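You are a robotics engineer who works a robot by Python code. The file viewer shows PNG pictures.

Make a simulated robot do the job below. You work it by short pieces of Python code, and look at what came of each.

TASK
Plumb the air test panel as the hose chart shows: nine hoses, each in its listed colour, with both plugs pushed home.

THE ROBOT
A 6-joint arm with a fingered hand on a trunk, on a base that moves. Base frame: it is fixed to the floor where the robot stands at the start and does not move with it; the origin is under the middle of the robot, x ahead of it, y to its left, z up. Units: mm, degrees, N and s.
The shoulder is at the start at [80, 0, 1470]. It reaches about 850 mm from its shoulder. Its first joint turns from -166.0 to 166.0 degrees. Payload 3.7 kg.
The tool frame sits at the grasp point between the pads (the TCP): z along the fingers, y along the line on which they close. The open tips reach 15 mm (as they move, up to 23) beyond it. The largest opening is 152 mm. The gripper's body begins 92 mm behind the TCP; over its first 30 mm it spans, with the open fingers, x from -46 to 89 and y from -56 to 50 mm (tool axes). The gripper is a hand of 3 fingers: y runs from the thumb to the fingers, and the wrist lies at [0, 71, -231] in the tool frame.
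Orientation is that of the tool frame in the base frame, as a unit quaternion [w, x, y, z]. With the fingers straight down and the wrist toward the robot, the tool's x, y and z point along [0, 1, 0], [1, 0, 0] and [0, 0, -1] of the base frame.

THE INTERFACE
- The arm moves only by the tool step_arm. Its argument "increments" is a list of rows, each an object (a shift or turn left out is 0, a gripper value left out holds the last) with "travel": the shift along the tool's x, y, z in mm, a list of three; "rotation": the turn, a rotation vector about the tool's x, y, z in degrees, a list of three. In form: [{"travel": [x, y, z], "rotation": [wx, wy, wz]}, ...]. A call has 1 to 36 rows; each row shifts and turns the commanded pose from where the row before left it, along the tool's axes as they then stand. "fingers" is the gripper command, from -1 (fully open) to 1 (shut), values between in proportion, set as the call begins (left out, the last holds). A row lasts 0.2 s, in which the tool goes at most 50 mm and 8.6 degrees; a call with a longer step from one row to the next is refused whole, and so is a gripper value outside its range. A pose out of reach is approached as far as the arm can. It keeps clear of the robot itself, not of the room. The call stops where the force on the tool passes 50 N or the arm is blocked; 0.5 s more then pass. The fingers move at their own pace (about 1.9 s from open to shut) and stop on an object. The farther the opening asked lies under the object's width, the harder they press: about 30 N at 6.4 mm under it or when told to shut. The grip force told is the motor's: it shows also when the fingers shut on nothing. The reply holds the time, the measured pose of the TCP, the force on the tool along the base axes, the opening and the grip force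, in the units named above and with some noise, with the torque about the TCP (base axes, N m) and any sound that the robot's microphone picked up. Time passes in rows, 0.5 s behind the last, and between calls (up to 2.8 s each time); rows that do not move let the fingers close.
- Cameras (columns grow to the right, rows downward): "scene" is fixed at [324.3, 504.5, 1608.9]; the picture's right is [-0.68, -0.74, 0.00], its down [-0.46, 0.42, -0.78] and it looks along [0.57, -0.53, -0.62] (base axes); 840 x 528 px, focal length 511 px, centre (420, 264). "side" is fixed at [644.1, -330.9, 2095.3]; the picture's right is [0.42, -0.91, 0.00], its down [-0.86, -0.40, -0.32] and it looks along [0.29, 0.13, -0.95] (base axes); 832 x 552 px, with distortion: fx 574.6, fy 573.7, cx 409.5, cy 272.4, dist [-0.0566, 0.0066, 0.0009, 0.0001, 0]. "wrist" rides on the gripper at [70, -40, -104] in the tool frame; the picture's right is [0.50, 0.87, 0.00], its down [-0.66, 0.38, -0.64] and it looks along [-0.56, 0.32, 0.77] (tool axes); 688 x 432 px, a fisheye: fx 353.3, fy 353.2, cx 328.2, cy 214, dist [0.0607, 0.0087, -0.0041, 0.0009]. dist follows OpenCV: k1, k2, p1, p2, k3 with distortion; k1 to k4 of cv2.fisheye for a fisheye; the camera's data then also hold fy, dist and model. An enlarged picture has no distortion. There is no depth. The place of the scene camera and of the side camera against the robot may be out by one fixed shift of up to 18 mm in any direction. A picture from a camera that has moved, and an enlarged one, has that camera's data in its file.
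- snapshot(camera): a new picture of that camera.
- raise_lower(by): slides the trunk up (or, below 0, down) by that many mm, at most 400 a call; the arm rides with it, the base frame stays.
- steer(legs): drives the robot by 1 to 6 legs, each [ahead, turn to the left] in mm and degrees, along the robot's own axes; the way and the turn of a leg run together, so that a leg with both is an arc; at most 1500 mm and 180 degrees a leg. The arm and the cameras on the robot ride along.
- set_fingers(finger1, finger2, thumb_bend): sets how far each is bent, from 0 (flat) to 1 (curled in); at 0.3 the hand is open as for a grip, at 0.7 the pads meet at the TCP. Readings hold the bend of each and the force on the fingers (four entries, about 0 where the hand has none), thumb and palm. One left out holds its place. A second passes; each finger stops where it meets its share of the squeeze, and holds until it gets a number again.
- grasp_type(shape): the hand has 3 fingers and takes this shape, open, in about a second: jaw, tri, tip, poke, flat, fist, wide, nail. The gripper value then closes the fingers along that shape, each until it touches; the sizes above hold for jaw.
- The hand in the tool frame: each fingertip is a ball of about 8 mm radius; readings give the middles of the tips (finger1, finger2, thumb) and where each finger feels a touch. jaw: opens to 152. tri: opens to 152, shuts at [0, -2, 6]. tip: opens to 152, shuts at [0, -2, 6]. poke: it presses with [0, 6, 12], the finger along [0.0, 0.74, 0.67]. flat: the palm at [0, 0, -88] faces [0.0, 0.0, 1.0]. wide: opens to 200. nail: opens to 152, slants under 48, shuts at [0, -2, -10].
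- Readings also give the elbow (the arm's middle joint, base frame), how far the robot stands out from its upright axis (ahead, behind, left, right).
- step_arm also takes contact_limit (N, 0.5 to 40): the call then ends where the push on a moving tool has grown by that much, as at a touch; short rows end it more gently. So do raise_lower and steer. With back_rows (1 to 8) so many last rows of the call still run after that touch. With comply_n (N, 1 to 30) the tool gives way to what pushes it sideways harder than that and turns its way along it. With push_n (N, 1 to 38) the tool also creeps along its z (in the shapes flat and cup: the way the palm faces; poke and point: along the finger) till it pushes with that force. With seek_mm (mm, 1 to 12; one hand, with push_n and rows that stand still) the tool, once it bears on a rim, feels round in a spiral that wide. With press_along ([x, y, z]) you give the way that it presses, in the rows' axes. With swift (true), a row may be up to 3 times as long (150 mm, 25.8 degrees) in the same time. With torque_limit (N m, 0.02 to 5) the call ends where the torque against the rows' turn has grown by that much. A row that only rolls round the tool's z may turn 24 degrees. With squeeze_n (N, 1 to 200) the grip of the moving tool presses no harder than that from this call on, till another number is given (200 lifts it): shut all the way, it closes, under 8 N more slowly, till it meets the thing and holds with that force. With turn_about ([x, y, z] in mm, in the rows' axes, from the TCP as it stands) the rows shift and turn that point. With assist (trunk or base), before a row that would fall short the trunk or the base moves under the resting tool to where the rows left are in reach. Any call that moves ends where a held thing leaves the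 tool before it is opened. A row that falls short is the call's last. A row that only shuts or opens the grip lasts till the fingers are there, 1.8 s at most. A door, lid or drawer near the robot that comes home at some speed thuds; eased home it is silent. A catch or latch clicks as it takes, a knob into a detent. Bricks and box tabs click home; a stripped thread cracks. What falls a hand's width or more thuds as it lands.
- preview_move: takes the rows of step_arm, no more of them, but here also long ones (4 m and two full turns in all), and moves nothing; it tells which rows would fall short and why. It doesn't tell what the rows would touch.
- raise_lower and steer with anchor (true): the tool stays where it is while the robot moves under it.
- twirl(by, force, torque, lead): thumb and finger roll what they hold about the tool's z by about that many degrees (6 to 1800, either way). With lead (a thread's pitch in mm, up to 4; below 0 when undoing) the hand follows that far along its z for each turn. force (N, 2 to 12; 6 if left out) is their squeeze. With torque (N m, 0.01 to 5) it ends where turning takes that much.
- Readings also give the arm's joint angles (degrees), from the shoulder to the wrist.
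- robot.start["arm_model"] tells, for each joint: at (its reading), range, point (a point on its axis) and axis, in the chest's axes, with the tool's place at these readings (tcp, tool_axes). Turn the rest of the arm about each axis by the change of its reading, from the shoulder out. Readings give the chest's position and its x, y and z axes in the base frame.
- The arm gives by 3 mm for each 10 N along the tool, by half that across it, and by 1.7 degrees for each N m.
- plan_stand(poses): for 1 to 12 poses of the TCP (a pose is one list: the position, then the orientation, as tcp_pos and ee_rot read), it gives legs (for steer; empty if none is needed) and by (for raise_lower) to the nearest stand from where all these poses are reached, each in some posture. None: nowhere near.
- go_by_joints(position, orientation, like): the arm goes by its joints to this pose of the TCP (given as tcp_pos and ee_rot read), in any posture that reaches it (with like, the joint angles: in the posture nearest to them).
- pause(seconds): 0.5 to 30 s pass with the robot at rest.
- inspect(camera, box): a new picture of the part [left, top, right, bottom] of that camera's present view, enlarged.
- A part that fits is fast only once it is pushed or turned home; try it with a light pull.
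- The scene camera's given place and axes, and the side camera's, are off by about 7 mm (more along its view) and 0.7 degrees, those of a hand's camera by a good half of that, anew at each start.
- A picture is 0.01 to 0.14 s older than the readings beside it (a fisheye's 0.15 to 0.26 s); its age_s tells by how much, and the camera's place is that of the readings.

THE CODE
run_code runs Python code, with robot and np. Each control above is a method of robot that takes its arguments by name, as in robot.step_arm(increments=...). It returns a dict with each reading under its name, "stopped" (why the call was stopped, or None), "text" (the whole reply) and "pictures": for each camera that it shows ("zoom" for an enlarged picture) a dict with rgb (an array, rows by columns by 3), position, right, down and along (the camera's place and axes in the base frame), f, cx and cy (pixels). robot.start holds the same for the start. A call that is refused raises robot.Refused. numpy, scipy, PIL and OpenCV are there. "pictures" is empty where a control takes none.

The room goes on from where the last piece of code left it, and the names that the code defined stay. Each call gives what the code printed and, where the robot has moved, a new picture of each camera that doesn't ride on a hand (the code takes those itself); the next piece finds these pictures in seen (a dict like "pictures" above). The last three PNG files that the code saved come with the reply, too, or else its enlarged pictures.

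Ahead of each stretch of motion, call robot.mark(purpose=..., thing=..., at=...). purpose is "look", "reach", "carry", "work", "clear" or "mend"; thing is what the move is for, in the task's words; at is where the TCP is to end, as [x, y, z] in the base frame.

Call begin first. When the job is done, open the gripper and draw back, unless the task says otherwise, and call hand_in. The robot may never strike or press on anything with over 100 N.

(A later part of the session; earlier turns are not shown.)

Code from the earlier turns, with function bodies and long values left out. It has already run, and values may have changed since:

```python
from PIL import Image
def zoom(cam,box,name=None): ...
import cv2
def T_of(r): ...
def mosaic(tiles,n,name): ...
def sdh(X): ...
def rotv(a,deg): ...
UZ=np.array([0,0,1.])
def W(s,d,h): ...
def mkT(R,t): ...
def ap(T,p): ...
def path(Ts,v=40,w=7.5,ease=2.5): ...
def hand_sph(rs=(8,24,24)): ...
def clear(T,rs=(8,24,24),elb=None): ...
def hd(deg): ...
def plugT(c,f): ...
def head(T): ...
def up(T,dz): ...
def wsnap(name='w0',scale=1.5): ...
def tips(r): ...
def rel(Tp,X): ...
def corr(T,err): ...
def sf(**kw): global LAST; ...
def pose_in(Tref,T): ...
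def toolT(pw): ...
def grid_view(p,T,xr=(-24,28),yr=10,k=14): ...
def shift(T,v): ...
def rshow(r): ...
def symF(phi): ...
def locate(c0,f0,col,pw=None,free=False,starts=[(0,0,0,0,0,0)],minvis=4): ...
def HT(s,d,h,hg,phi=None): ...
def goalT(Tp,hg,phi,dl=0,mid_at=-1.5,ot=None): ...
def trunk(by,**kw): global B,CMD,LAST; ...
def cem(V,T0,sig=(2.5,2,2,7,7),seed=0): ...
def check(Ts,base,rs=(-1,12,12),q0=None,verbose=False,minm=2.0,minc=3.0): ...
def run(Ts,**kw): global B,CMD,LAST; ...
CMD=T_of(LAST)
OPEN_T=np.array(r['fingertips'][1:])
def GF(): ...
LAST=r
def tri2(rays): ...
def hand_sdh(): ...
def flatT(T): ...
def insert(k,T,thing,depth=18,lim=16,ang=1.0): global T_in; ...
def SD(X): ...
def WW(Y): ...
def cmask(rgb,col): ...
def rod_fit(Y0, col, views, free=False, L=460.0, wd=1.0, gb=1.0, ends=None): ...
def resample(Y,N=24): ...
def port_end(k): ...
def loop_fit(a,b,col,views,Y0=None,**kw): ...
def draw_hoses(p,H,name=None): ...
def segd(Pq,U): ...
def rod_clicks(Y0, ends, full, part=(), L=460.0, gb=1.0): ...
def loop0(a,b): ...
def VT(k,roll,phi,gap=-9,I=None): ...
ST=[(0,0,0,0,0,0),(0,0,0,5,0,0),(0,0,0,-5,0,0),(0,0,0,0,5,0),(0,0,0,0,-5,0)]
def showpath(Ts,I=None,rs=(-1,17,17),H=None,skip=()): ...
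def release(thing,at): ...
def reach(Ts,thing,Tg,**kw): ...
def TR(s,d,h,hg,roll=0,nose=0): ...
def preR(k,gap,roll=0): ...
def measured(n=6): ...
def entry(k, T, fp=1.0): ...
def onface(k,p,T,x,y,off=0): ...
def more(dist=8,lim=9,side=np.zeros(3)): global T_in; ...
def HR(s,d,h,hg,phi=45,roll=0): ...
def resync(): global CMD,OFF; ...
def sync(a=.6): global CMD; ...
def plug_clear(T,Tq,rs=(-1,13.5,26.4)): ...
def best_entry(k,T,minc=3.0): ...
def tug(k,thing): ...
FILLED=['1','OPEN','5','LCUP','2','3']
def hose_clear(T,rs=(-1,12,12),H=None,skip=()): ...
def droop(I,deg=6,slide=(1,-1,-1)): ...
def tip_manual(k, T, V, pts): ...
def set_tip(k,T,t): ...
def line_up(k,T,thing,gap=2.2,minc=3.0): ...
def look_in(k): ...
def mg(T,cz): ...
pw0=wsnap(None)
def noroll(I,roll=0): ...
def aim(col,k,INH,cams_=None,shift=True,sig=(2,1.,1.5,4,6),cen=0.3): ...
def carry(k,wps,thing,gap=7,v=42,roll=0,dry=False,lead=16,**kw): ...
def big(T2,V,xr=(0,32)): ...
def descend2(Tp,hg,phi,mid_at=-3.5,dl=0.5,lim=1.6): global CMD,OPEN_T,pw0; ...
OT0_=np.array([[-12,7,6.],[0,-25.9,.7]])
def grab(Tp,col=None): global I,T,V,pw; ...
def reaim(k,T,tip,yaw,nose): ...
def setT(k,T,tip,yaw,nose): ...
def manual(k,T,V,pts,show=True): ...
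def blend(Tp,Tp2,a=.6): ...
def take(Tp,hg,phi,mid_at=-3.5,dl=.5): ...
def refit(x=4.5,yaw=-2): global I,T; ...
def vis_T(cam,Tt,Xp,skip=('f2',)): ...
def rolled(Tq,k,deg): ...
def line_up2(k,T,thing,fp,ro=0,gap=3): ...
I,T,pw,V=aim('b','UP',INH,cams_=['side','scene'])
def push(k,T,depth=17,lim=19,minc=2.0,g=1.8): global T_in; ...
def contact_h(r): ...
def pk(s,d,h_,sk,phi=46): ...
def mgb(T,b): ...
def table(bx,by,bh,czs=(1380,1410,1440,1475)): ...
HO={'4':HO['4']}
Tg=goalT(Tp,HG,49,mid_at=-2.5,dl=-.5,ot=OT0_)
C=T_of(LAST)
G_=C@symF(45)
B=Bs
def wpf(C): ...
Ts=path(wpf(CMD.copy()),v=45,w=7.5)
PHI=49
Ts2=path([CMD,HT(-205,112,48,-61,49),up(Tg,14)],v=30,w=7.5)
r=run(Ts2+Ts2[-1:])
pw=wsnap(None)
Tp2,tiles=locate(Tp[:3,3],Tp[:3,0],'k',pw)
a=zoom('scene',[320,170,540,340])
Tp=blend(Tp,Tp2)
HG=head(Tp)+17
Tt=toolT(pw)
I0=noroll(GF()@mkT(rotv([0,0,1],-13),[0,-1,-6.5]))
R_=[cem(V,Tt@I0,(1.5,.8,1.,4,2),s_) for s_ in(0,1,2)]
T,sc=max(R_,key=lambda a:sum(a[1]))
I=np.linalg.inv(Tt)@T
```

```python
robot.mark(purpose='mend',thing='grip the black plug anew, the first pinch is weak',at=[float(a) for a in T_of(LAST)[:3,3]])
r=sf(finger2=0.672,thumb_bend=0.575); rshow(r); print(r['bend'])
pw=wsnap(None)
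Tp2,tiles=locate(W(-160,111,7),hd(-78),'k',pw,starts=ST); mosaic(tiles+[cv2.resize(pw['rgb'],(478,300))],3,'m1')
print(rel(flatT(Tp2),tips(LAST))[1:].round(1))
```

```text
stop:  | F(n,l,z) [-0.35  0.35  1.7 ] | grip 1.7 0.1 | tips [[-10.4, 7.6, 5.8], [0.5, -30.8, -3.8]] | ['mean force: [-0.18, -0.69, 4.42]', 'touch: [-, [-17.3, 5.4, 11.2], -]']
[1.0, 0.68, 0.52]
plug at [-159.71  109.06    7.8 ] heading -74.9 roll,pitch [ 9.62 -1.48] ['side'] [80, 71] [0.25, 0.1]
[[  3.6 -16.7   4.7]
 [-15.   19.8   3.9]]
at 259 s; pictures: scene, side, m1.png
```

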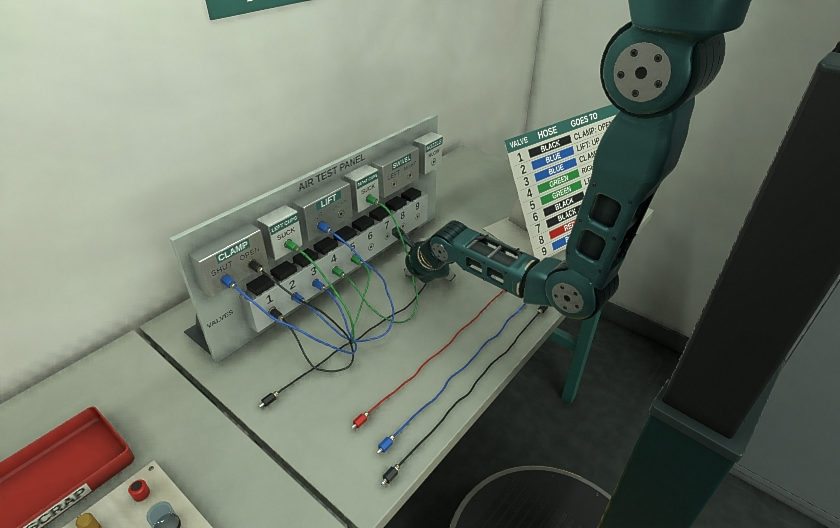

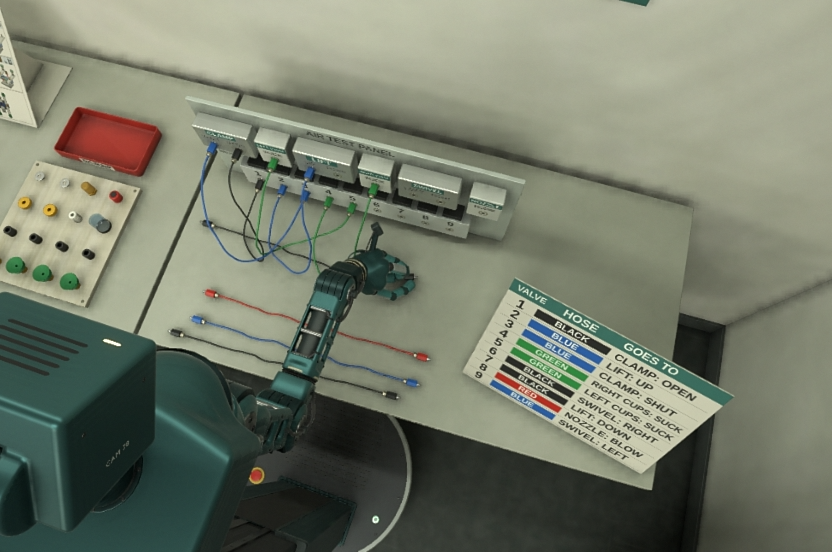

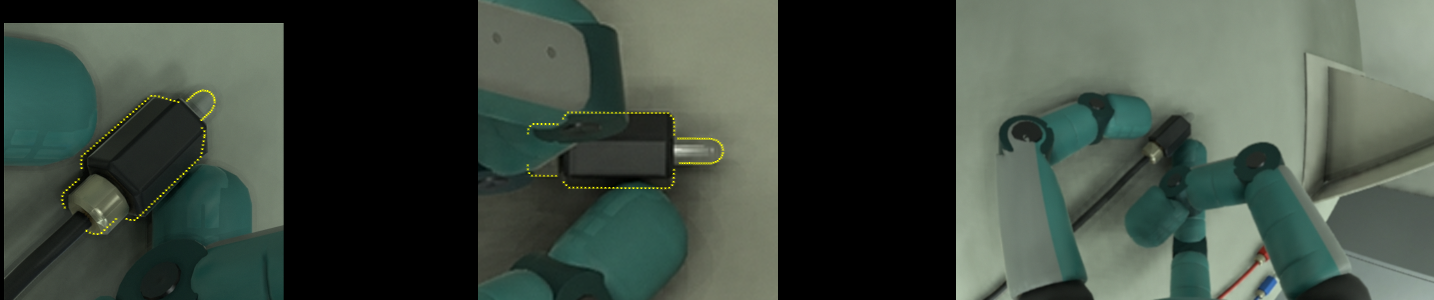

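```python
Tp=plugT(W(-159.7,109,7),hd(-75.5)); HG=-78
err=T_of(LAST)[:3,3]-CMD[:3,3]; print(err)
Tg=goalT(Tp,HG,48,mid_at=-4,dl=.3,ot=OT0_); PHI=48
Ts=[up(CMD,4)]+path([up(CMD,4),up(Tg,7)],v=4,w=5,ease=0); assert check(Ts,B,(-1,14,26)); r=run(Ts+Ts[-1:]); rshow(r); print(r['bend']); resync()
pw=wsnap(None); Tp2,tiles=locate(Tp[:3,3],Tp[:3,0],'k',pw)
Tp=blend(Tp,Tp2,.5)
if LAST['bend'][2]>.555: take(Tp,HG,PHI,mid_at=-4,dl=.3)
```

```text
[-2.2 -1.  -0.2]
OK rows 4 margin (19.2, 0, [-0.0, -1.0, 90.0, -7.0, -48.0, 113.0]) jump 6.3 {'table': (6.3, 'th', 0)}
stop:  | F(n,l,z) [-0.03  0.51 -0.4 ] | grip 0.0 0.1 | tips [[-11.9, 7.0, 6.3], [-0.6, -28.0, -4.2]] | []
[1.0, 0.67, 0.52]
offset [ 0.1 -0.7 -1.3] [-0.3  0.1 -0.4]
plug at [-159.17  109.64    7.04] heading -76.0 roll,pitch [-7.53  4.41] ['side'] [70, 78] [0.32, 0.19]
at 261 s; pictures: scene, side, 754_zoom.png, 755_zoom.png
```

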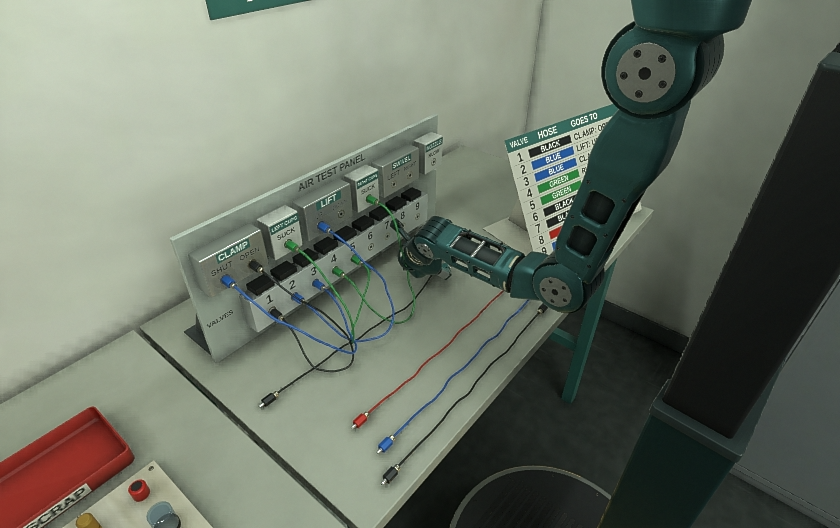

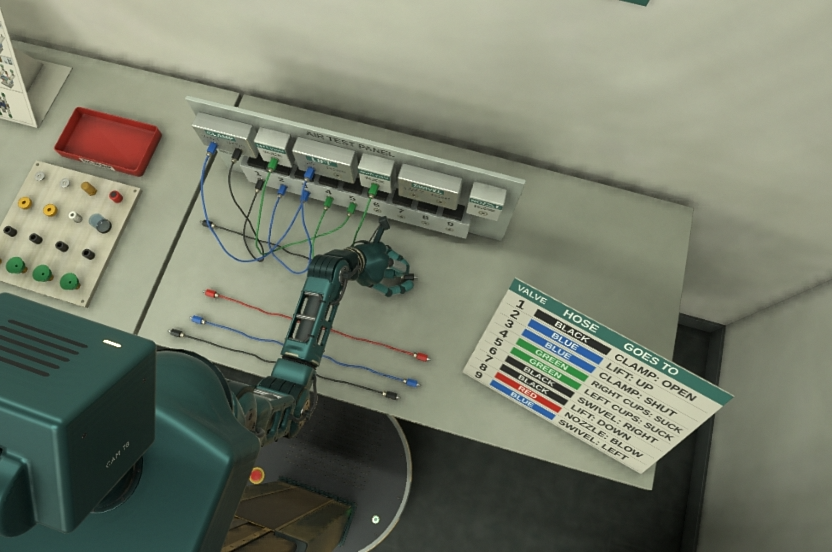

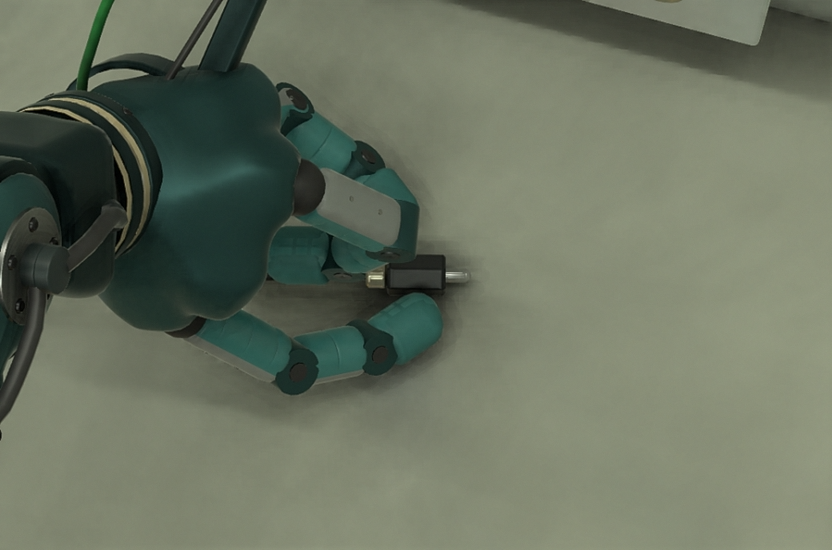

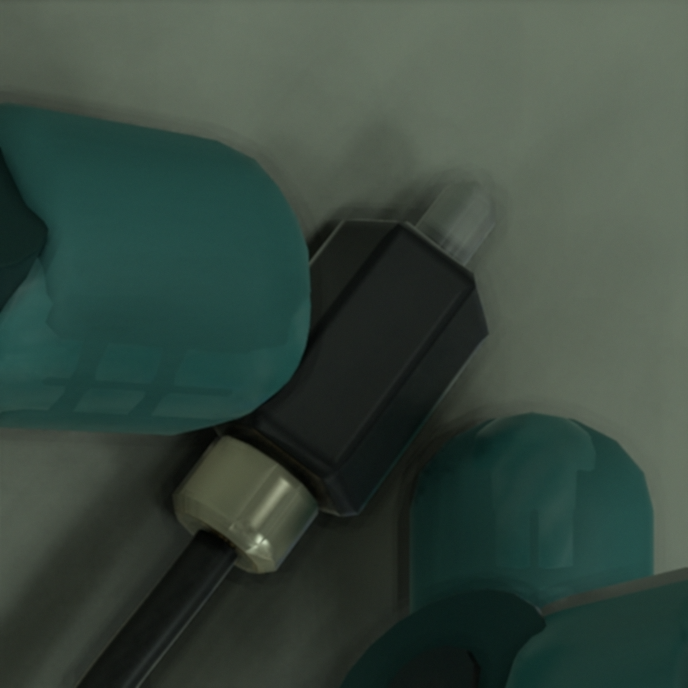

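```python
r=sf(thumb_bend=0.58); rshow(r); print(r['bend'],rel(Tp,tips(r))[1:].round(1))
pw=wsnap('w0',1.)
```

```text
stop:  | F(n,l,z) [-0.71 -0.   -0.1 ] | grip 0.1 0.0 | tips [[-11.9, 7.0, 6.3], [0.7, -25.1, 0.3]] | ['mean force: [-0.1, -0.1, 0.11]']
[1.0, 0.67, 0.58] [[  0.6 -17.    9.6]
 [ -5.7  17.4   9.6]]
at 262 s; pictures: scene, side, w0.png
```

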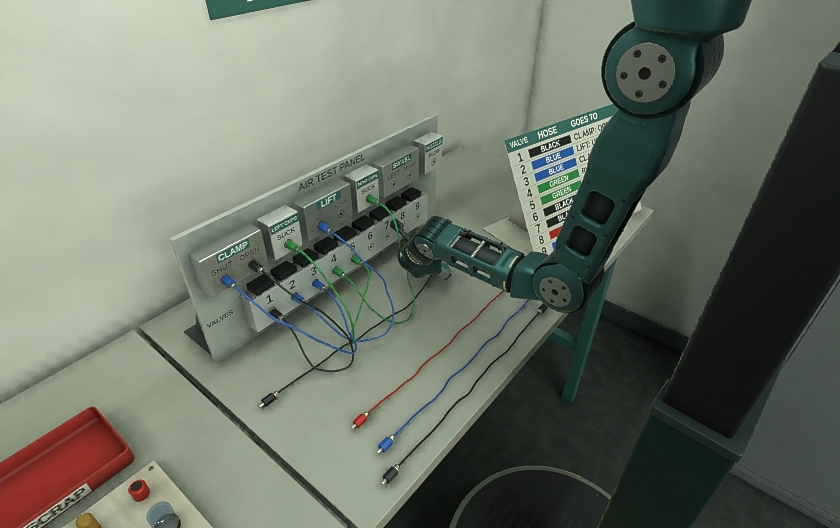

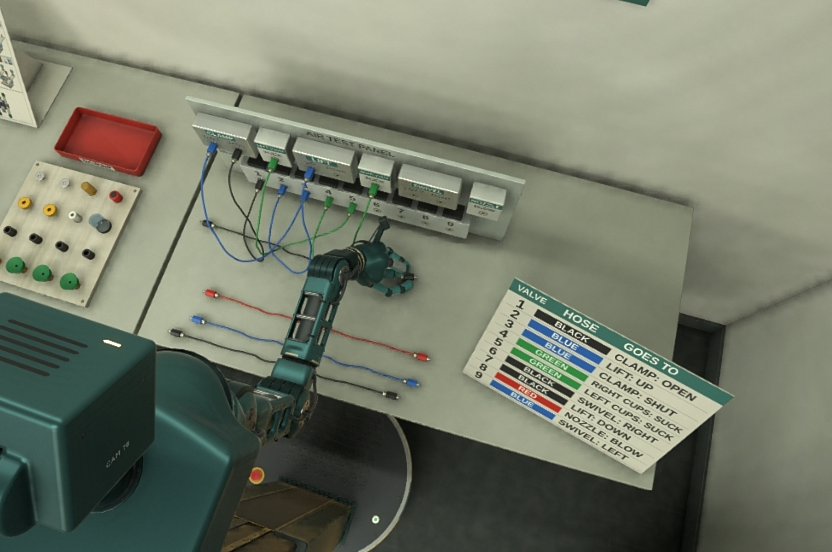

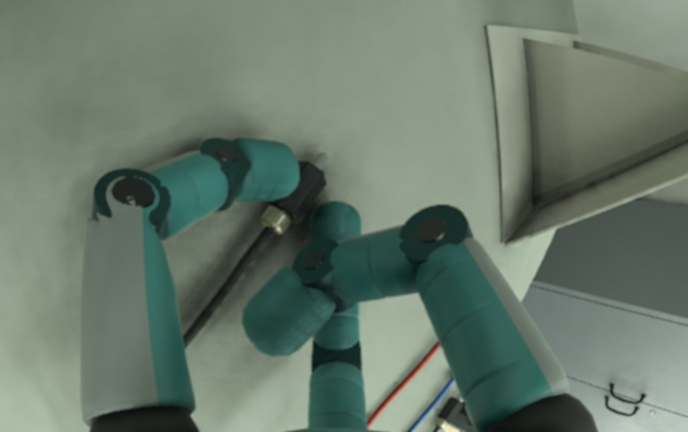

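```python
def descend2(Tp,hg,phi,mid_at=-3.5,dl=0.5,lim=1.4):
    global OPEN_T,pw0,CMD
    OPEN_T=np.array(LAST['fingertips'][1:])*.3+OT0_*.7; err=T_of(LAST)[:3,3]-CMD[:3,3]
    Tg=corr(goalT(Tp,hg,phi,dl=dl,mid_at=mid_at),err); h=CMD[2,3]-Tg[2,3]
    Ts=path([CMD,up(Tg,min(8,max(5.5,h)))],v=6,w=5,ease=0)+[up(Tg,a) for a in(4.2,2.8,1.8,.9,0,-.9,-1.8,-2.7,-3.6)]
    assert check(Ts[:-4],B,(-1,14,26))
    r=run(Ts,contact_limit=lim); rshow(r); t=rel(Tp,tips(r))[1:]; print('tips at plug',t.round(1).tolist(),r['bend']); pw0=wsnap(None); return t
def take(Tp,hg,phi,mid_at=-3.5,dl=.5):
    t=descend2(Tp,hg,phi,mid_at,dl)
    if LAST['stopped'] and abs(t[0,1]+t[1,1])<7 and t[0,2]<5.6 and LAST['finger forces'][1]<2.2: grab(Tp); return True
    Image.fromarray(pw0['rgb']).save('w0.png'); print('NOT CLOSED'); return False
take(Tp,HG,PHI,mid_at=-4.5,dl=.3)
```

```text
OK rows 6 margin (22.2, 0, [-4.0, 2.0, 88.0, -18.0, -52.0, 131.0]) jump 0.4 {'table': (3.2, 'th', 5)}
STOPPED stopped in row 8: the force on the tool changed by as much as was asked; the commanded pose now lies on the row's line, as far along as the tool got
stop: stopped in row 8: the force on the tool changed by as much a | F(n,l,z) [0.62 0.11 0.8 ] | grip 0.6 0.0 | tips [[-11.9, 7.0, 6.3], [0.2, -24.3, -0.8]] | ['touch: [-, [-19.2, 5.3, 11.7], -]']
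tips at plug [[-0.6, -18.8, 3.1], [-7.9, 14.7, 3.8]] [1.0, 0.67, 0.58]
stop:  | F(n,l,z) [-0.75  0.41  4.7 ] | grip 17.7 18.1 | tips [[-11.9, 7.0, 6.3], [-0.1, -10.6, 2.9]] | ['mean force: [0.05, 0.35, 2.8]', 'touch: [-, [-11.4, 3.7, 6.9], [-5.1, -9.1, 8.5]]']
[1.0, 0.67, 0.68] [[ -0.1 -17.1   5.5]
 [ -0.7   4.1   8.8]]
held [13.7] pos [ 2.59 -0.28 -6.13] yaw -3.9 pitch(nose down) -3.4 roll -8.8 | tips [[-1.5, -11.4, 4.5], [-3.0, 9.7, 7.9]] | at [-161.83  116.03    8.41] -78.4
at 265 s; pictures: scene, side, m1.png
```

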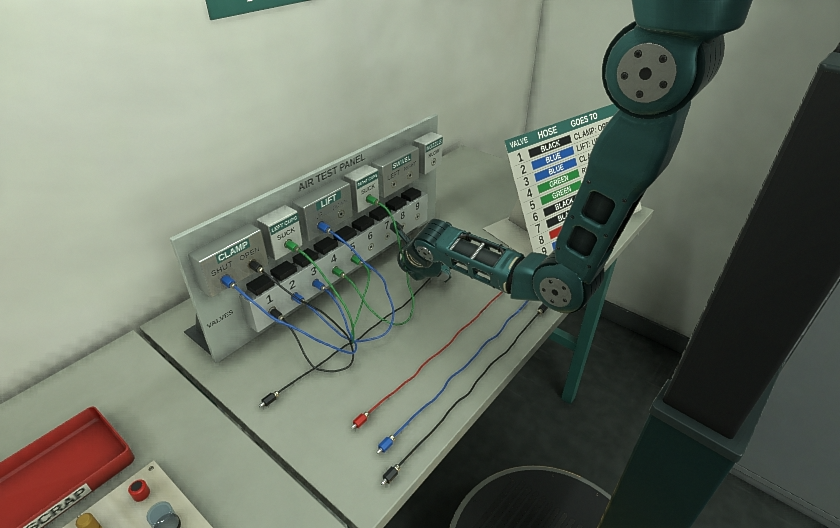

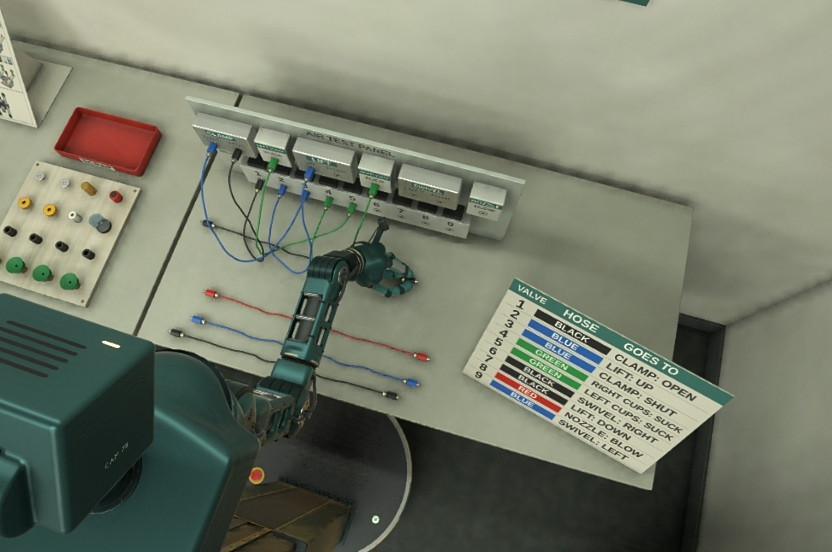

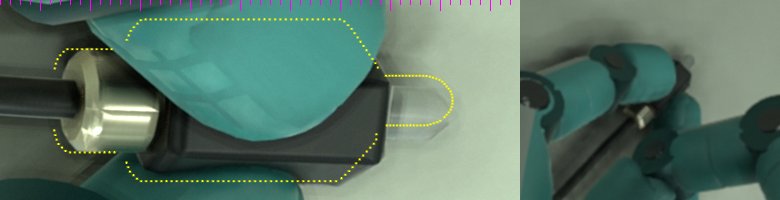

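```python
refit(3.3,-5)
INH=droop(I,5,(.5,-.5,-.7))
def parts_clear(T,h):
    S,N=hand_sph((-1,12,12)); Y=SD(ap(T,S[:,:3])); hh=resample(h,70); d=np.linalg.norm(Y[:,None]-hh[None],axis=2).min(1)-S[:,3]-2; N=np.array(N)
    return {n:int(d[N==n].min()) for n in('th','palm','cam')},Y[-2].round().tolist()
wps=[shift(CMD,UZ*15),TR(-148,106,44,-58,14),TR(-122,88,64,-32,32),TR(-85,62,75,-9,42)]
Ts=carry('6',wps,'',roll=43,dry=True,lead=10)
for T_ in Ts: print(sdh((T_@INH)[:3,3]).round(),parts_clear(T_,HO['4']))
```

```text
held [13.5] pos [ 2.71  0.05 -6.55] yaw -5.4 pitch(nose down) 1.4 roll -9.0 | at [-161.85  115.62    8.04] -79.1
OK rows 16 margin (10.6, 6, [20.0, -10.0, 103.0, 48.0, -54.0, 59.0]) jump 15.1 {'manif': (22.0, 'f2', 15), 'table': (10.9, 'f2', 0)}
[-164.  116.   13.] -80 m 22 ((10.9, 'f2'), 'table') {'4': (-31, 'palm', 326)}
[-163.  115.   28.] -78 m 20 ((25.7, 'f2'), 'table') {'4': (-26, 'palm', 333)}
[-159.  112.   34.] -72 m 16 ((30.6, 'f2'), 'table') {'4': (-13, 'palm', 333)}
[-154.  110.   38.] -66 m 13 ((33.2, 'f2'), 'table') {'4': (-9, 'palm', 340)}
[-150.  107.   42.] -60 m 11 ((35.6, 'f2'), 'table') {'4': (-12, 'th', 320)}
[-144.  104.   48.] -54 m 10 ((38.9, 'f2'), 'table') {'4': (-8, 'th', 320)}
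[-139.  100.   52.] -48 m 10 ((41.6, 'f2'), 'table') {'4': (-10, 'th', 320)}
[-134.   96.   57.] -42 m 11 ((44.0, 'f2'), 'table') {'4': (-10, 'th', 320)}
[-127.   91.   61.] -37 m 13 ((46.3, 'f2'), 'table') {'4': (-9, 'th', 320)}
[-120.   87.   65.] -30 m 16 ((48.7, 'f2'), 'table') {'4': (-8, 'th', 326)}
[-111.   81.   69.] -24 m 20 ((51.2, 'f2'), 'table') {'4': (-10, 'th', 326)}
[-101.   74.   72.] -17 m 23 ((53.3, 'f2'), 'table') {'4': (-11, 'th', 333)}
[-88.  65.  75.] -10 m 17 ((54.5, 'f2'), 'table') {'4': (-8, 'th', 340)}
[-68.  52.  75.] -3 m 14 ((46.4, 'f2'), 'manif') {'4': (-9, 'th', 346)}
[-55.  36.  75.] 0 m 14 ((30.1, 'f2'), 'manif') {'4': (-8, 'th', 353)}
[-55.  28.  75.] 0 m 14 ((22.0, 'f2'), 'manif') {'4': (-3, 'th', 360)}
[-55.  12.  75.] 0 m 16 ((6.0, 'f2'), 'manif') {'4': (4, 'palm', 366)}
[-164.  116.   13.] ({'th': 37, 'palm': -31, 'cam': 15}, [-90.0, 59.0, 133.0])
[-163.  115.   28.] ({'th': 25, 'palm': -26, 'cam': 1}, [-88.0, 64.0, 151.0])
[-159.  112.   34.] ({'th': 11, 'palm': -13, 'cam': -9}, [-84.0, 77.0, 162.0])
[-154.  110.   38.] ({'th': 0, 'palm': -9, 'cam': -5}, [-82.0, 89.0, 171.0])
[-150.  107.   42.] ({'th': -11, 'palm': -5, 'cam': -2}, [-81.0, 101.0, 179.0])
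[-144.  104.   48.] ({'th': -8, 'palm': 2, 'cam': 8}, [-83.0, 112.0, 187.0])
[-139.  100.   52.] ({'th': -9, 'palm': 12, 'cam': 20}, [-86.0, 123.0, 193.0])
[-134.   96.   57.] ({'th': -10, 'palm': 20, 'cam': 31}, [-90.0, 132.0, 199.0])
[-127.   91.   61.] ({'th': -9, 'palm': 26, 'cam': 40}, [-95.0, 138.0, 203.0])
[-120.   87.   65.] ({'th': -8, 'palm': 31, 'cam': 46}, [-101.0, 139.0, 207.0])
[-111.   81.   69.] ({'th': -9, 'palm': 34, 'cam': 49}, [-105.0, 138.0, 210.0])
[-101.   74.   72.] ({'th': -11, 'palm': 34, 'cam': 51}, [-109.0, 133.0, 213.0])
[-88.  65.  75.] ({'th': -7, 'palm': 29, 'cam': 47}, [-109.0, 125.0, 213.0])
[-68.  52.  75.] ({'th': -9, 'palm': 16, 'cam': 33}, [-99.0, 109.0, 213.0])
[-55.  36.  75.] ({'th': -8, 'palm': 3, 'cam': 20}, [-90.0, 92.0, 213.0])
[-55.  28.  75.] ({'th': -2, 'palm': 2, 'cam': 17}, [-90.0, 84.0, 213.0])
at 265 s; pictures: m1.png, none.png
```

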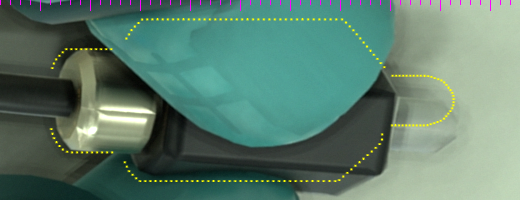

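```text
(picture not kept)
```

```python
INH=droop(GF()@mkT(rotv([0,0,1],-7),[3.5,-.8,-6.5]),5,(.5,-.3,-.7))
r=carry('6',wps,'black plug to valve 6',roll=43,lead=10); resync()
I,T,pw,V=aim('k','6',INH,cams_=['side','scene'])
a=zoom('scene',[240,190,500,410]); Image.fromarray(a['rgb']).save('a.png')
```

```text
OK rows 16 margin (10.6, 6, [21.0, -10.0, 102.0, 49.0, -54.0, 57.0]) jump 15.4 {'manif': (22.5, 'f2', 15), 'table': (11.1, 'f2', 0)}
stop:  | F(n,l,z) [-0.11 -0.09 -0.5 ] | grip 14.2 14.7 | tips [[-11.0, 7.1, 4.6], [-0.1, -10.8, 2.6]] | ['touch: [-, [-9.9, 3.5, 7.3], [-5.3, -10.0, 10.0]]']
offset [0.1 1.6 1.8] [ 0.4 -0.3 -0.1]
 port off [-1.72 -1.38]; port off [0.03 0.13]; port off [-0.04  0.01];['side', 'scene']
   [17.5, 10.1, 13.3] to port: pos [-29.46   1.18   1.78] yaw -1.2 pitch(nose down) -0.9  TIP [-8.47  0.75  2.1 ]
   [17.5, 10.2, 13.2] to port: pos [-29.5    1.17   1.82] yaw -1.2 pitch(nose down) -0.8  TIP [-8.51  0.72  2.13]
 in pinch pos [ 3.73 -0.37 -7.55] yaw -6.7 pitch(nose down) -5.9
at 269 s; pictures: scene, side, m1.png, a.png
```

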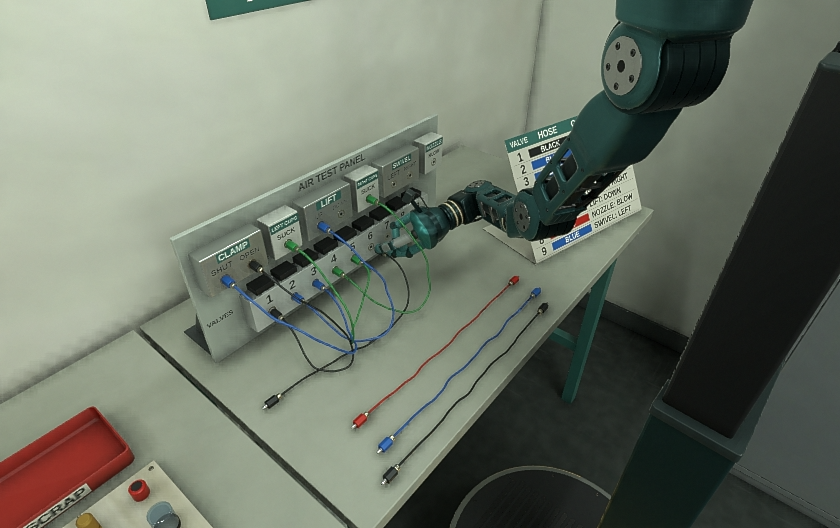

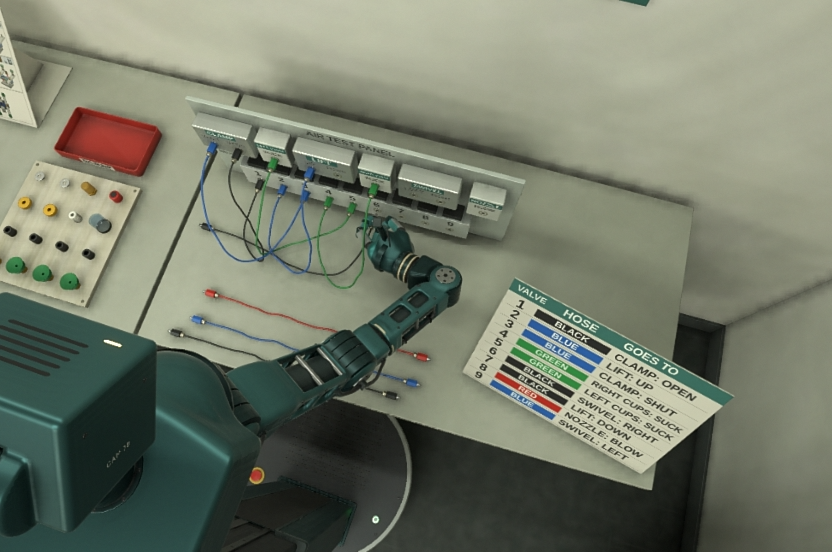

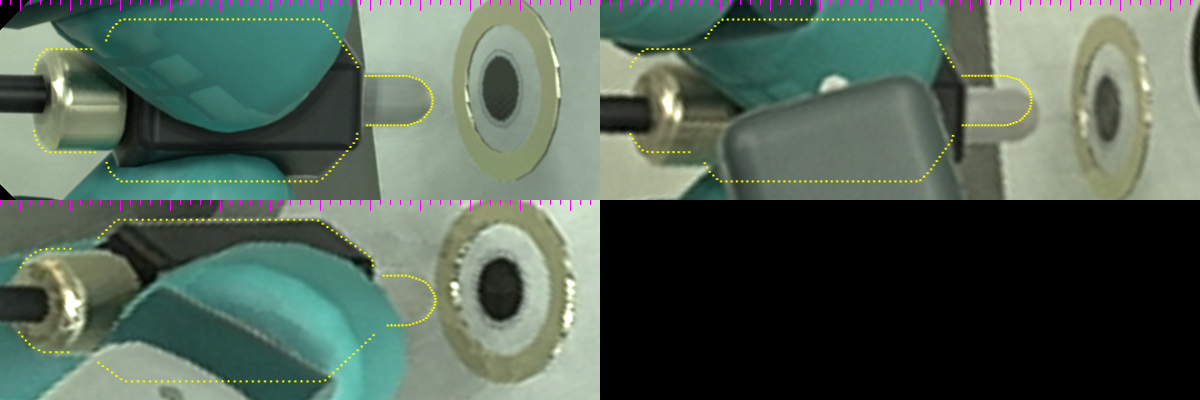

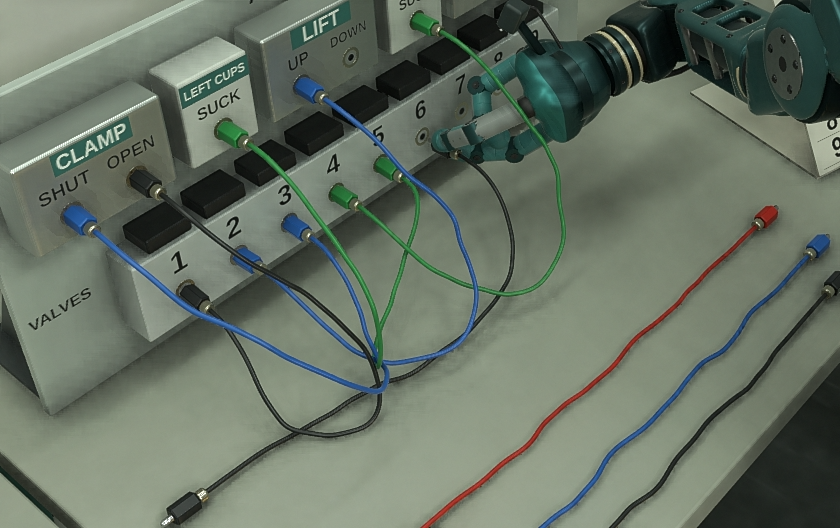

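```python
INH=I.copy()
T2=tip_manual('6',T,V,[(431,100,500,89),(438,114,507,108),(435,101,501,89)])
line_up('6',T2,'the black plug',gap=2.5)
I,T,pw,V=aim('k','6',INH,cams_=['side','scene'])
```

```text
tip [-7.16 -0.77  0.63] [0.48, 0.2, 0.47]
pitch err 1.5 yaw err 0.2 side shift 0.0
fp 1 ((5.5, 'f2'), 'manif') margin 12.8 {'4': (8, 'palm', 366)}
stop:  | F(n,l,z) [-0.48 -0.54 -0.3 ] | grip 14.1 14.5 | tips [[-11.0, 7.1, 4.6], [-0.1, -10.8, 2.6]] | ['touch: [-, [-10.2, 3.0, 6.6], [-5.5, -8.0, 10.1]]']
 port off [-0.44 -1.6 ]; port off [0.07 0.68]; port off [-0.19 -0.04];['side', 'scene']
   [18.6, 16.9, 16.9] to port: pos [-22.32  -0.53   0.65] yaw 0.5 pitch(nose down) 0.7  TIP [-1.32 -0.36  0.39]
   [18.7, 17.3, 14.9] to port: pos [-23.05  -1.     2.77] yaw -1.3 pitch(nose down) -7.8  TIP [-2.25 -1.46  5.62]
 in pinch pos [ 4.03 -2.72 -8.51] yaw -7.1 pitch(nose down) -5.3
at 270 s; pictures: scene, side, m1.png
```

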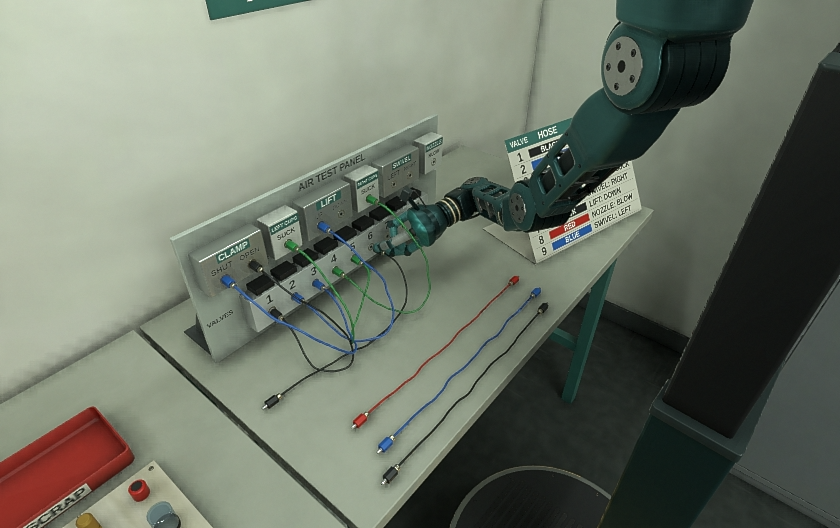

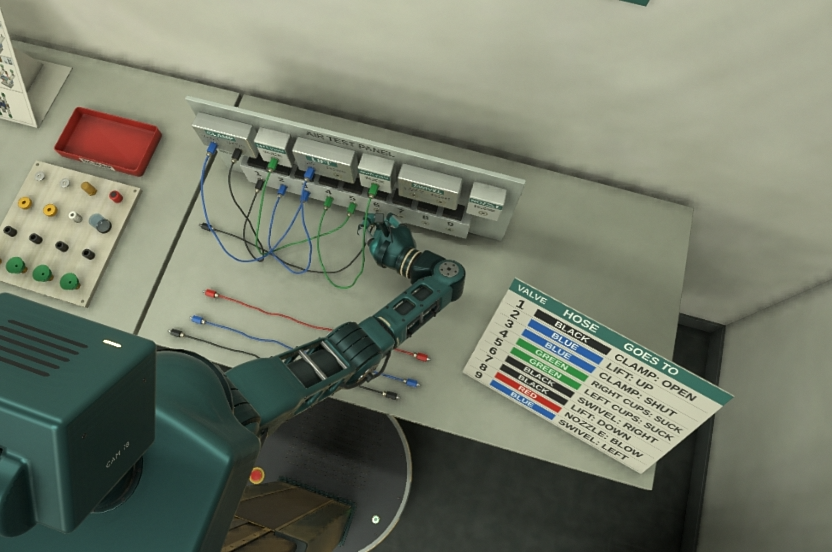

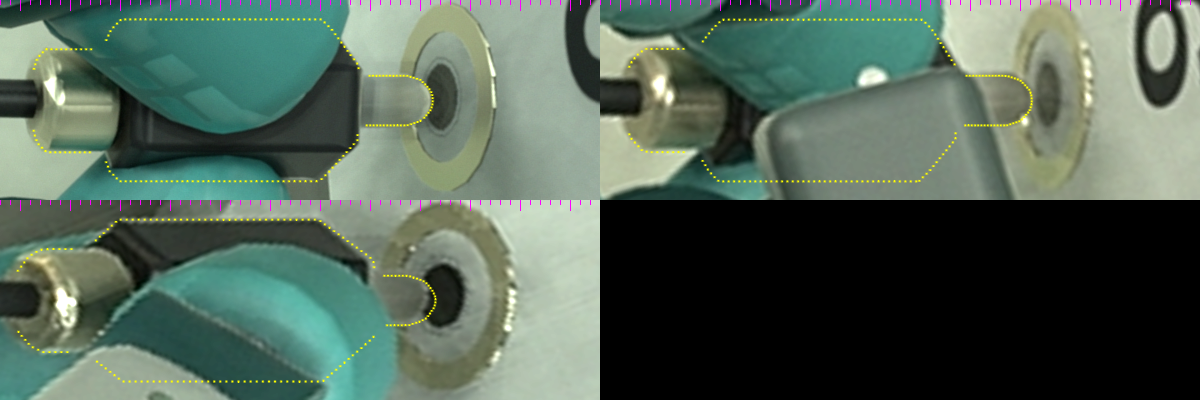

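```python
T2=set_tip('6',T,[-1.7,-.1,.2]); T2=setT('6',T2,[-1.7,-.1,.2],0,0)
ok=push('6',T2,depth=5.5,lim=7,g=1.6); print(ok,LAST['bend'])
look_in('6')
```

```text
pitch err -0.0 yaw err 0.0 side shift 0.0
fp 1 ((5.4, 'f2'), 'manif') margin 12.5 {'4': (9, 'th', 373)}
stop:  | F(n,l,z) [-2.41  0.84  0.  ] | grip 14.1 16.0 | tips [[-10.8, 5.6, 4.9], [-0.1, -10.8, 2.6]] | ['touch: [-, [-10.6, 2.0, 7.7], [-5.0, -8.9, 10.4]]']
f1 force 0.0 tip depth by TCP 3.7
False [1.0, 0.68, 0.68]
at 271 s; pictures: scene, side, m1.png
```

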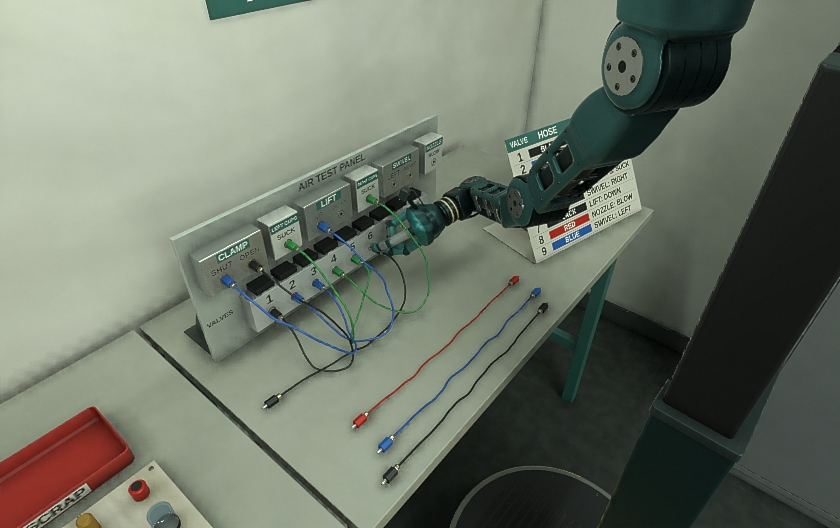

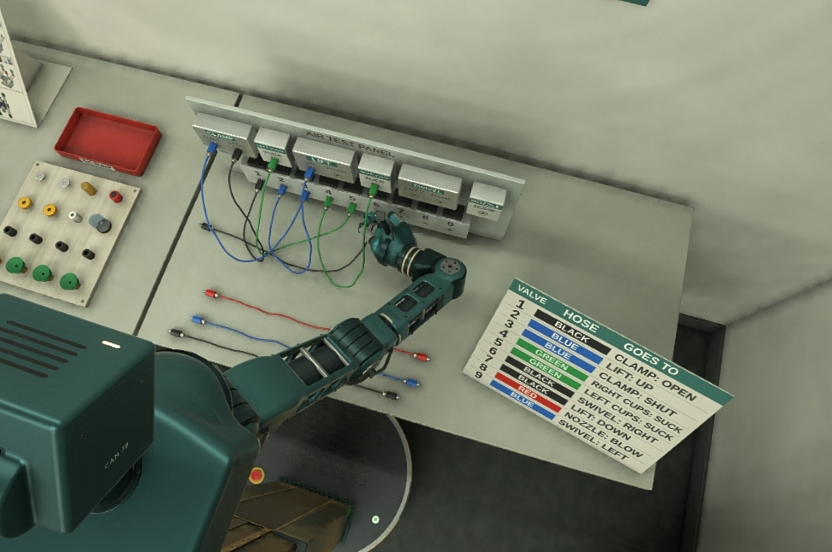

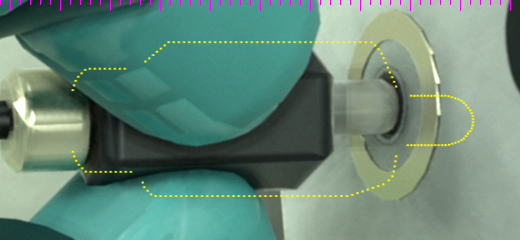

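```python
assert LAST['bend'][2]>.6
r=sf(thumb_bend=0.78); rshow(r); print(r['bend'])
ok=False
if min(r['finger forces'][1],r['finger forces'][4])>14:
    ok=more(14,16); print(ok,LAST['joint angles'])
if ok: tug('6','the black plug')
look_in('6')
```

```text
stop:  | F(n,l,z) [-3.47  3.32  1.4 ] | grip 17.5 22.3 | tips [[-11.2, 7.2, 6.0], [0.0, -10.3, 4.1]] | ['mean force: [-3.63, 1.32, 1.22]', 'touch: [-, [-10.9, 2.8, 7.8], [-5.5, -7.4, 10.6]]']
[1.0, 0.68, 0.69]
stop:  | F(n,l,z) [-12.14   2.72   3.  ] | grip 17.6 21.9 | tips [[-11.2, 7.2, 6.0], [0.2, -8.8, 3.8]] | ['touch: [-, [-11.0, 3.2, 8.8], [-5.1, -7.1, 11.3]]', 'heard: snap']
went 9.5 f1 0.1
True [27.0, 31.9, 0.0, 35.6, 74.3, -100.8, 11.3]
pull 2.4 N, moved 0.1 []
holds True
at 275 s; pictures: scene, side, m1.png
```

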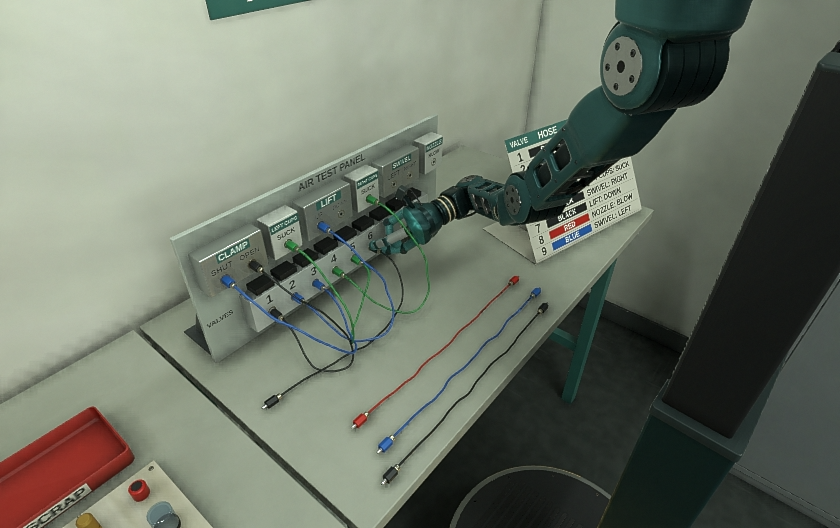

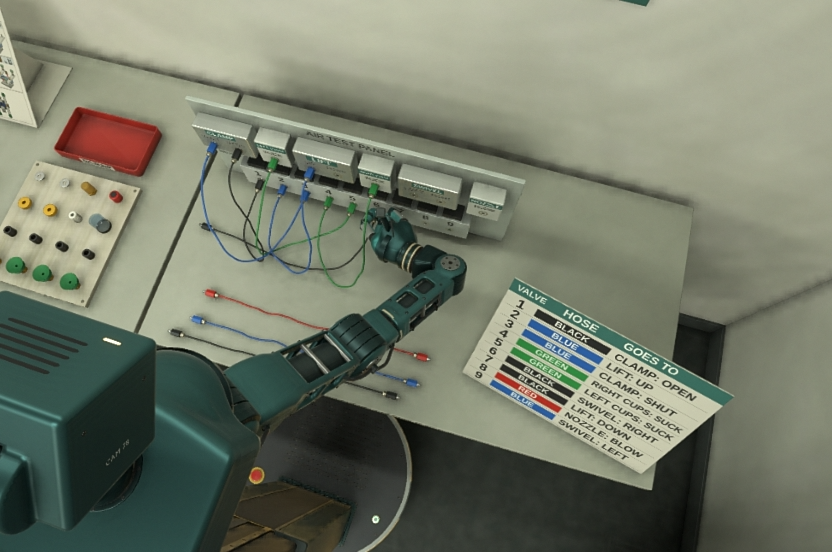

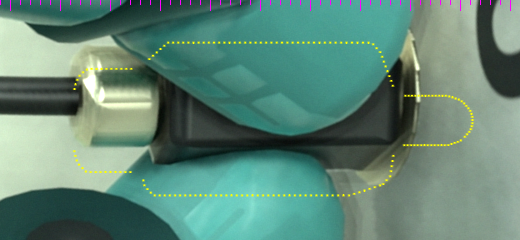

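```python
FILLED.append('6')
PL={}; tl=[]
for nm,(s,d,h_,c) in dict(k2L=(325,122,80,'k'),rL=(258,269,90,'r'),rR=(-237,276,-90,'r'),b1L=(262,335,90,'b'),b1R=(-231,333,-90,'b'),k1L=(298,376,90,'k'),k1R=(-196,372,-90,'k')).items():
    try:
        print(nm,end=' '); T_,t_=locate(W(s,d,7),hd(h_),c,starts=ST,minvis=-15); PL[nm]=flatT(T_); tl+=[cv2.resize(t_[0],(200,200))]
    except Exception as ex: print('fail',ex)
mosaic(tl,7,'m1')
def pq(nm,sk,phi=48): return goalT(PL[nm],head(PL[nm])+sk,phi,ot=OT0_)
POSES={'k1R':[pq('k1R',s_) for s_ in(-15,-25)],'v7':[VT('7',r_,42) for r_ in(20,)],'k1L':[pk(230,310,120,s_,48) for s_ in(-15,-30)],'DOWN':[VT('DOWN',r_,42,5) for r_ in(-12,)],
'rR':[pq('rR',s_) for s_ in(-15,0)],'v8':[VT('8',r_,42) for r_ in(0,)],'rL':[pk(200,245,105,s_,48) for s_ in(-15,-30)],'BLOW':[VT('BLOW',r_,42,5) for r_ in(0,)],
'b1R':[pq('b1R',s_) for s_ in(-15,0)],'v9':[VT('9',r_,42) for r_ in(-15,)],'b1L':[pk(140,260,115,s_,48) for s_ in(-15,-30)],'LEFT':[VT('LEFT',r_,42,5) for r_ in(0,)],
'k2L':[pq('k2L',s_) for s_ in(-35,)],'RIGHT':[VT('RIGHT',r_,42,5) for r_ in(0,)]}
for back in(50,65,80,95):
    a_=np.radians(B[2]); t=table(B[0]-back*np.cos(a_),B[1]-back*np.sin(a_),B[2],(1390,1410,1432,1455,1475)); print(back,' '.join('%s:%s'%(k,','.join(str(a) if a>-99 else 'x' for a in v)) for k,v in t.items()))
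```

```text
k2L plug at [329.76 121.42   6.91] heading 86.4 roll,pitch [ 6.96 -0.  ] ['side', 'scene'] [92, 116] [0.17, 0.08]
rL plug at [258.14 269.69   7.12] heading 89.6 roll,pitch [-15.13   1.37] ['side', 'scene'] [102, 116] [0.1, 0.11]
rR plug at [-236.62  275.16    6.47] heading -91.2 roll,pitch [9.68 0.17] ['side', 'scene'] [109, 73] [0.09, 0.2]
b1L plug at [263.95 334.44   7.02] heading 90.1 roll,pitch [-9.08  1.04] ['side', 'scene'] [100, 118] [0.09, 0.12]
b1R plug at [-230.76  334.79    6.69] heading -90.1 roll,pitch [7.85 1.71] ['side', 'scene'] [111, 75] [0.08, 0.15]
k1L plug at [298.45 375.79   6.91] heading 89.7 roll,pitch [-9.2   1.29] ['scene'] [123] [0.08]
k1R plug at [-195.72  372.28    6.72] heading -90.3 roll,pitch [ 8.64 -0.83] ['side', 'scene'] [110, 83] [0.11, 0.11]
50 k1R:2,2,3,0,0 v7:16,19,22,26,15 k1L:-3,0,4,8,12 DOWN:1,4,8,12,16 rR:15,15,15,16,15 v8:16,19,23,27,31 rL:1,4,8,13,17 BLOW:-2,0,2,5,8 b1R:4,4,5,6,7 v9:18,21,26,31,35 b1L:-9,-5,-1,3,8 LEFT:-2,0,2,6,8 k2L:34,33,23,x,x RIGHT:-3,-1,1,4,7
65 k1R:4,5,4,1,2 v7:18,21,24,16,x k1L:-3,0,4,8,13 DOWN:3,6,10,14,17 rR:17,17,18,18,15 v8:18,21,25,30,28 rL:1,5,9,13,18 BLOW:0,1,4,8,11 b1R:7,7,7,8,9 v9:20,24,28,33,32 b1L:-8,-4,0,4,11 LEFT:0,1,4,7,10 k2L:34,26,11,x,x RIGHT:-1,0,3,6,9
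80 k1R:7,7,4,4,5 v7:20,23,19,x,x k1L:-3,0,4,9,14 DOWN:4,8,11,15,19 rR:20,20,20,17,16 v8:20,24,28,28,18 rL:2,5,10,14,19 BLOW:2,4,7,11,14 b1R:9,9,10,10,11 v9:22,26,31,31,23 b1L:-7,-3,0,7,13 LEFT:1,3,6,9,12 k2L:27,15,x,x,x RIGHT:0,2,5,8,11
95 k1R:9,7,5,6,7 v7:23,19,x,x,x k1L:-2,0,5,10,16 DOWN:6,9,13,17,20 rR:22,22,20,17,18 v8:23,26,28,17,x rL:2,6,11,16,21 BLOW:4,7,10,14,18 b1R:12,12,12,13,14 v9:25,29,31,22,9 b1L:-6,-2,3,11,14 LEFT:3,5,8,11,14 k2L:17,x,x,x,x RIGHT:2,5,7,11,14
at 275 s; pictures: m1.png
```

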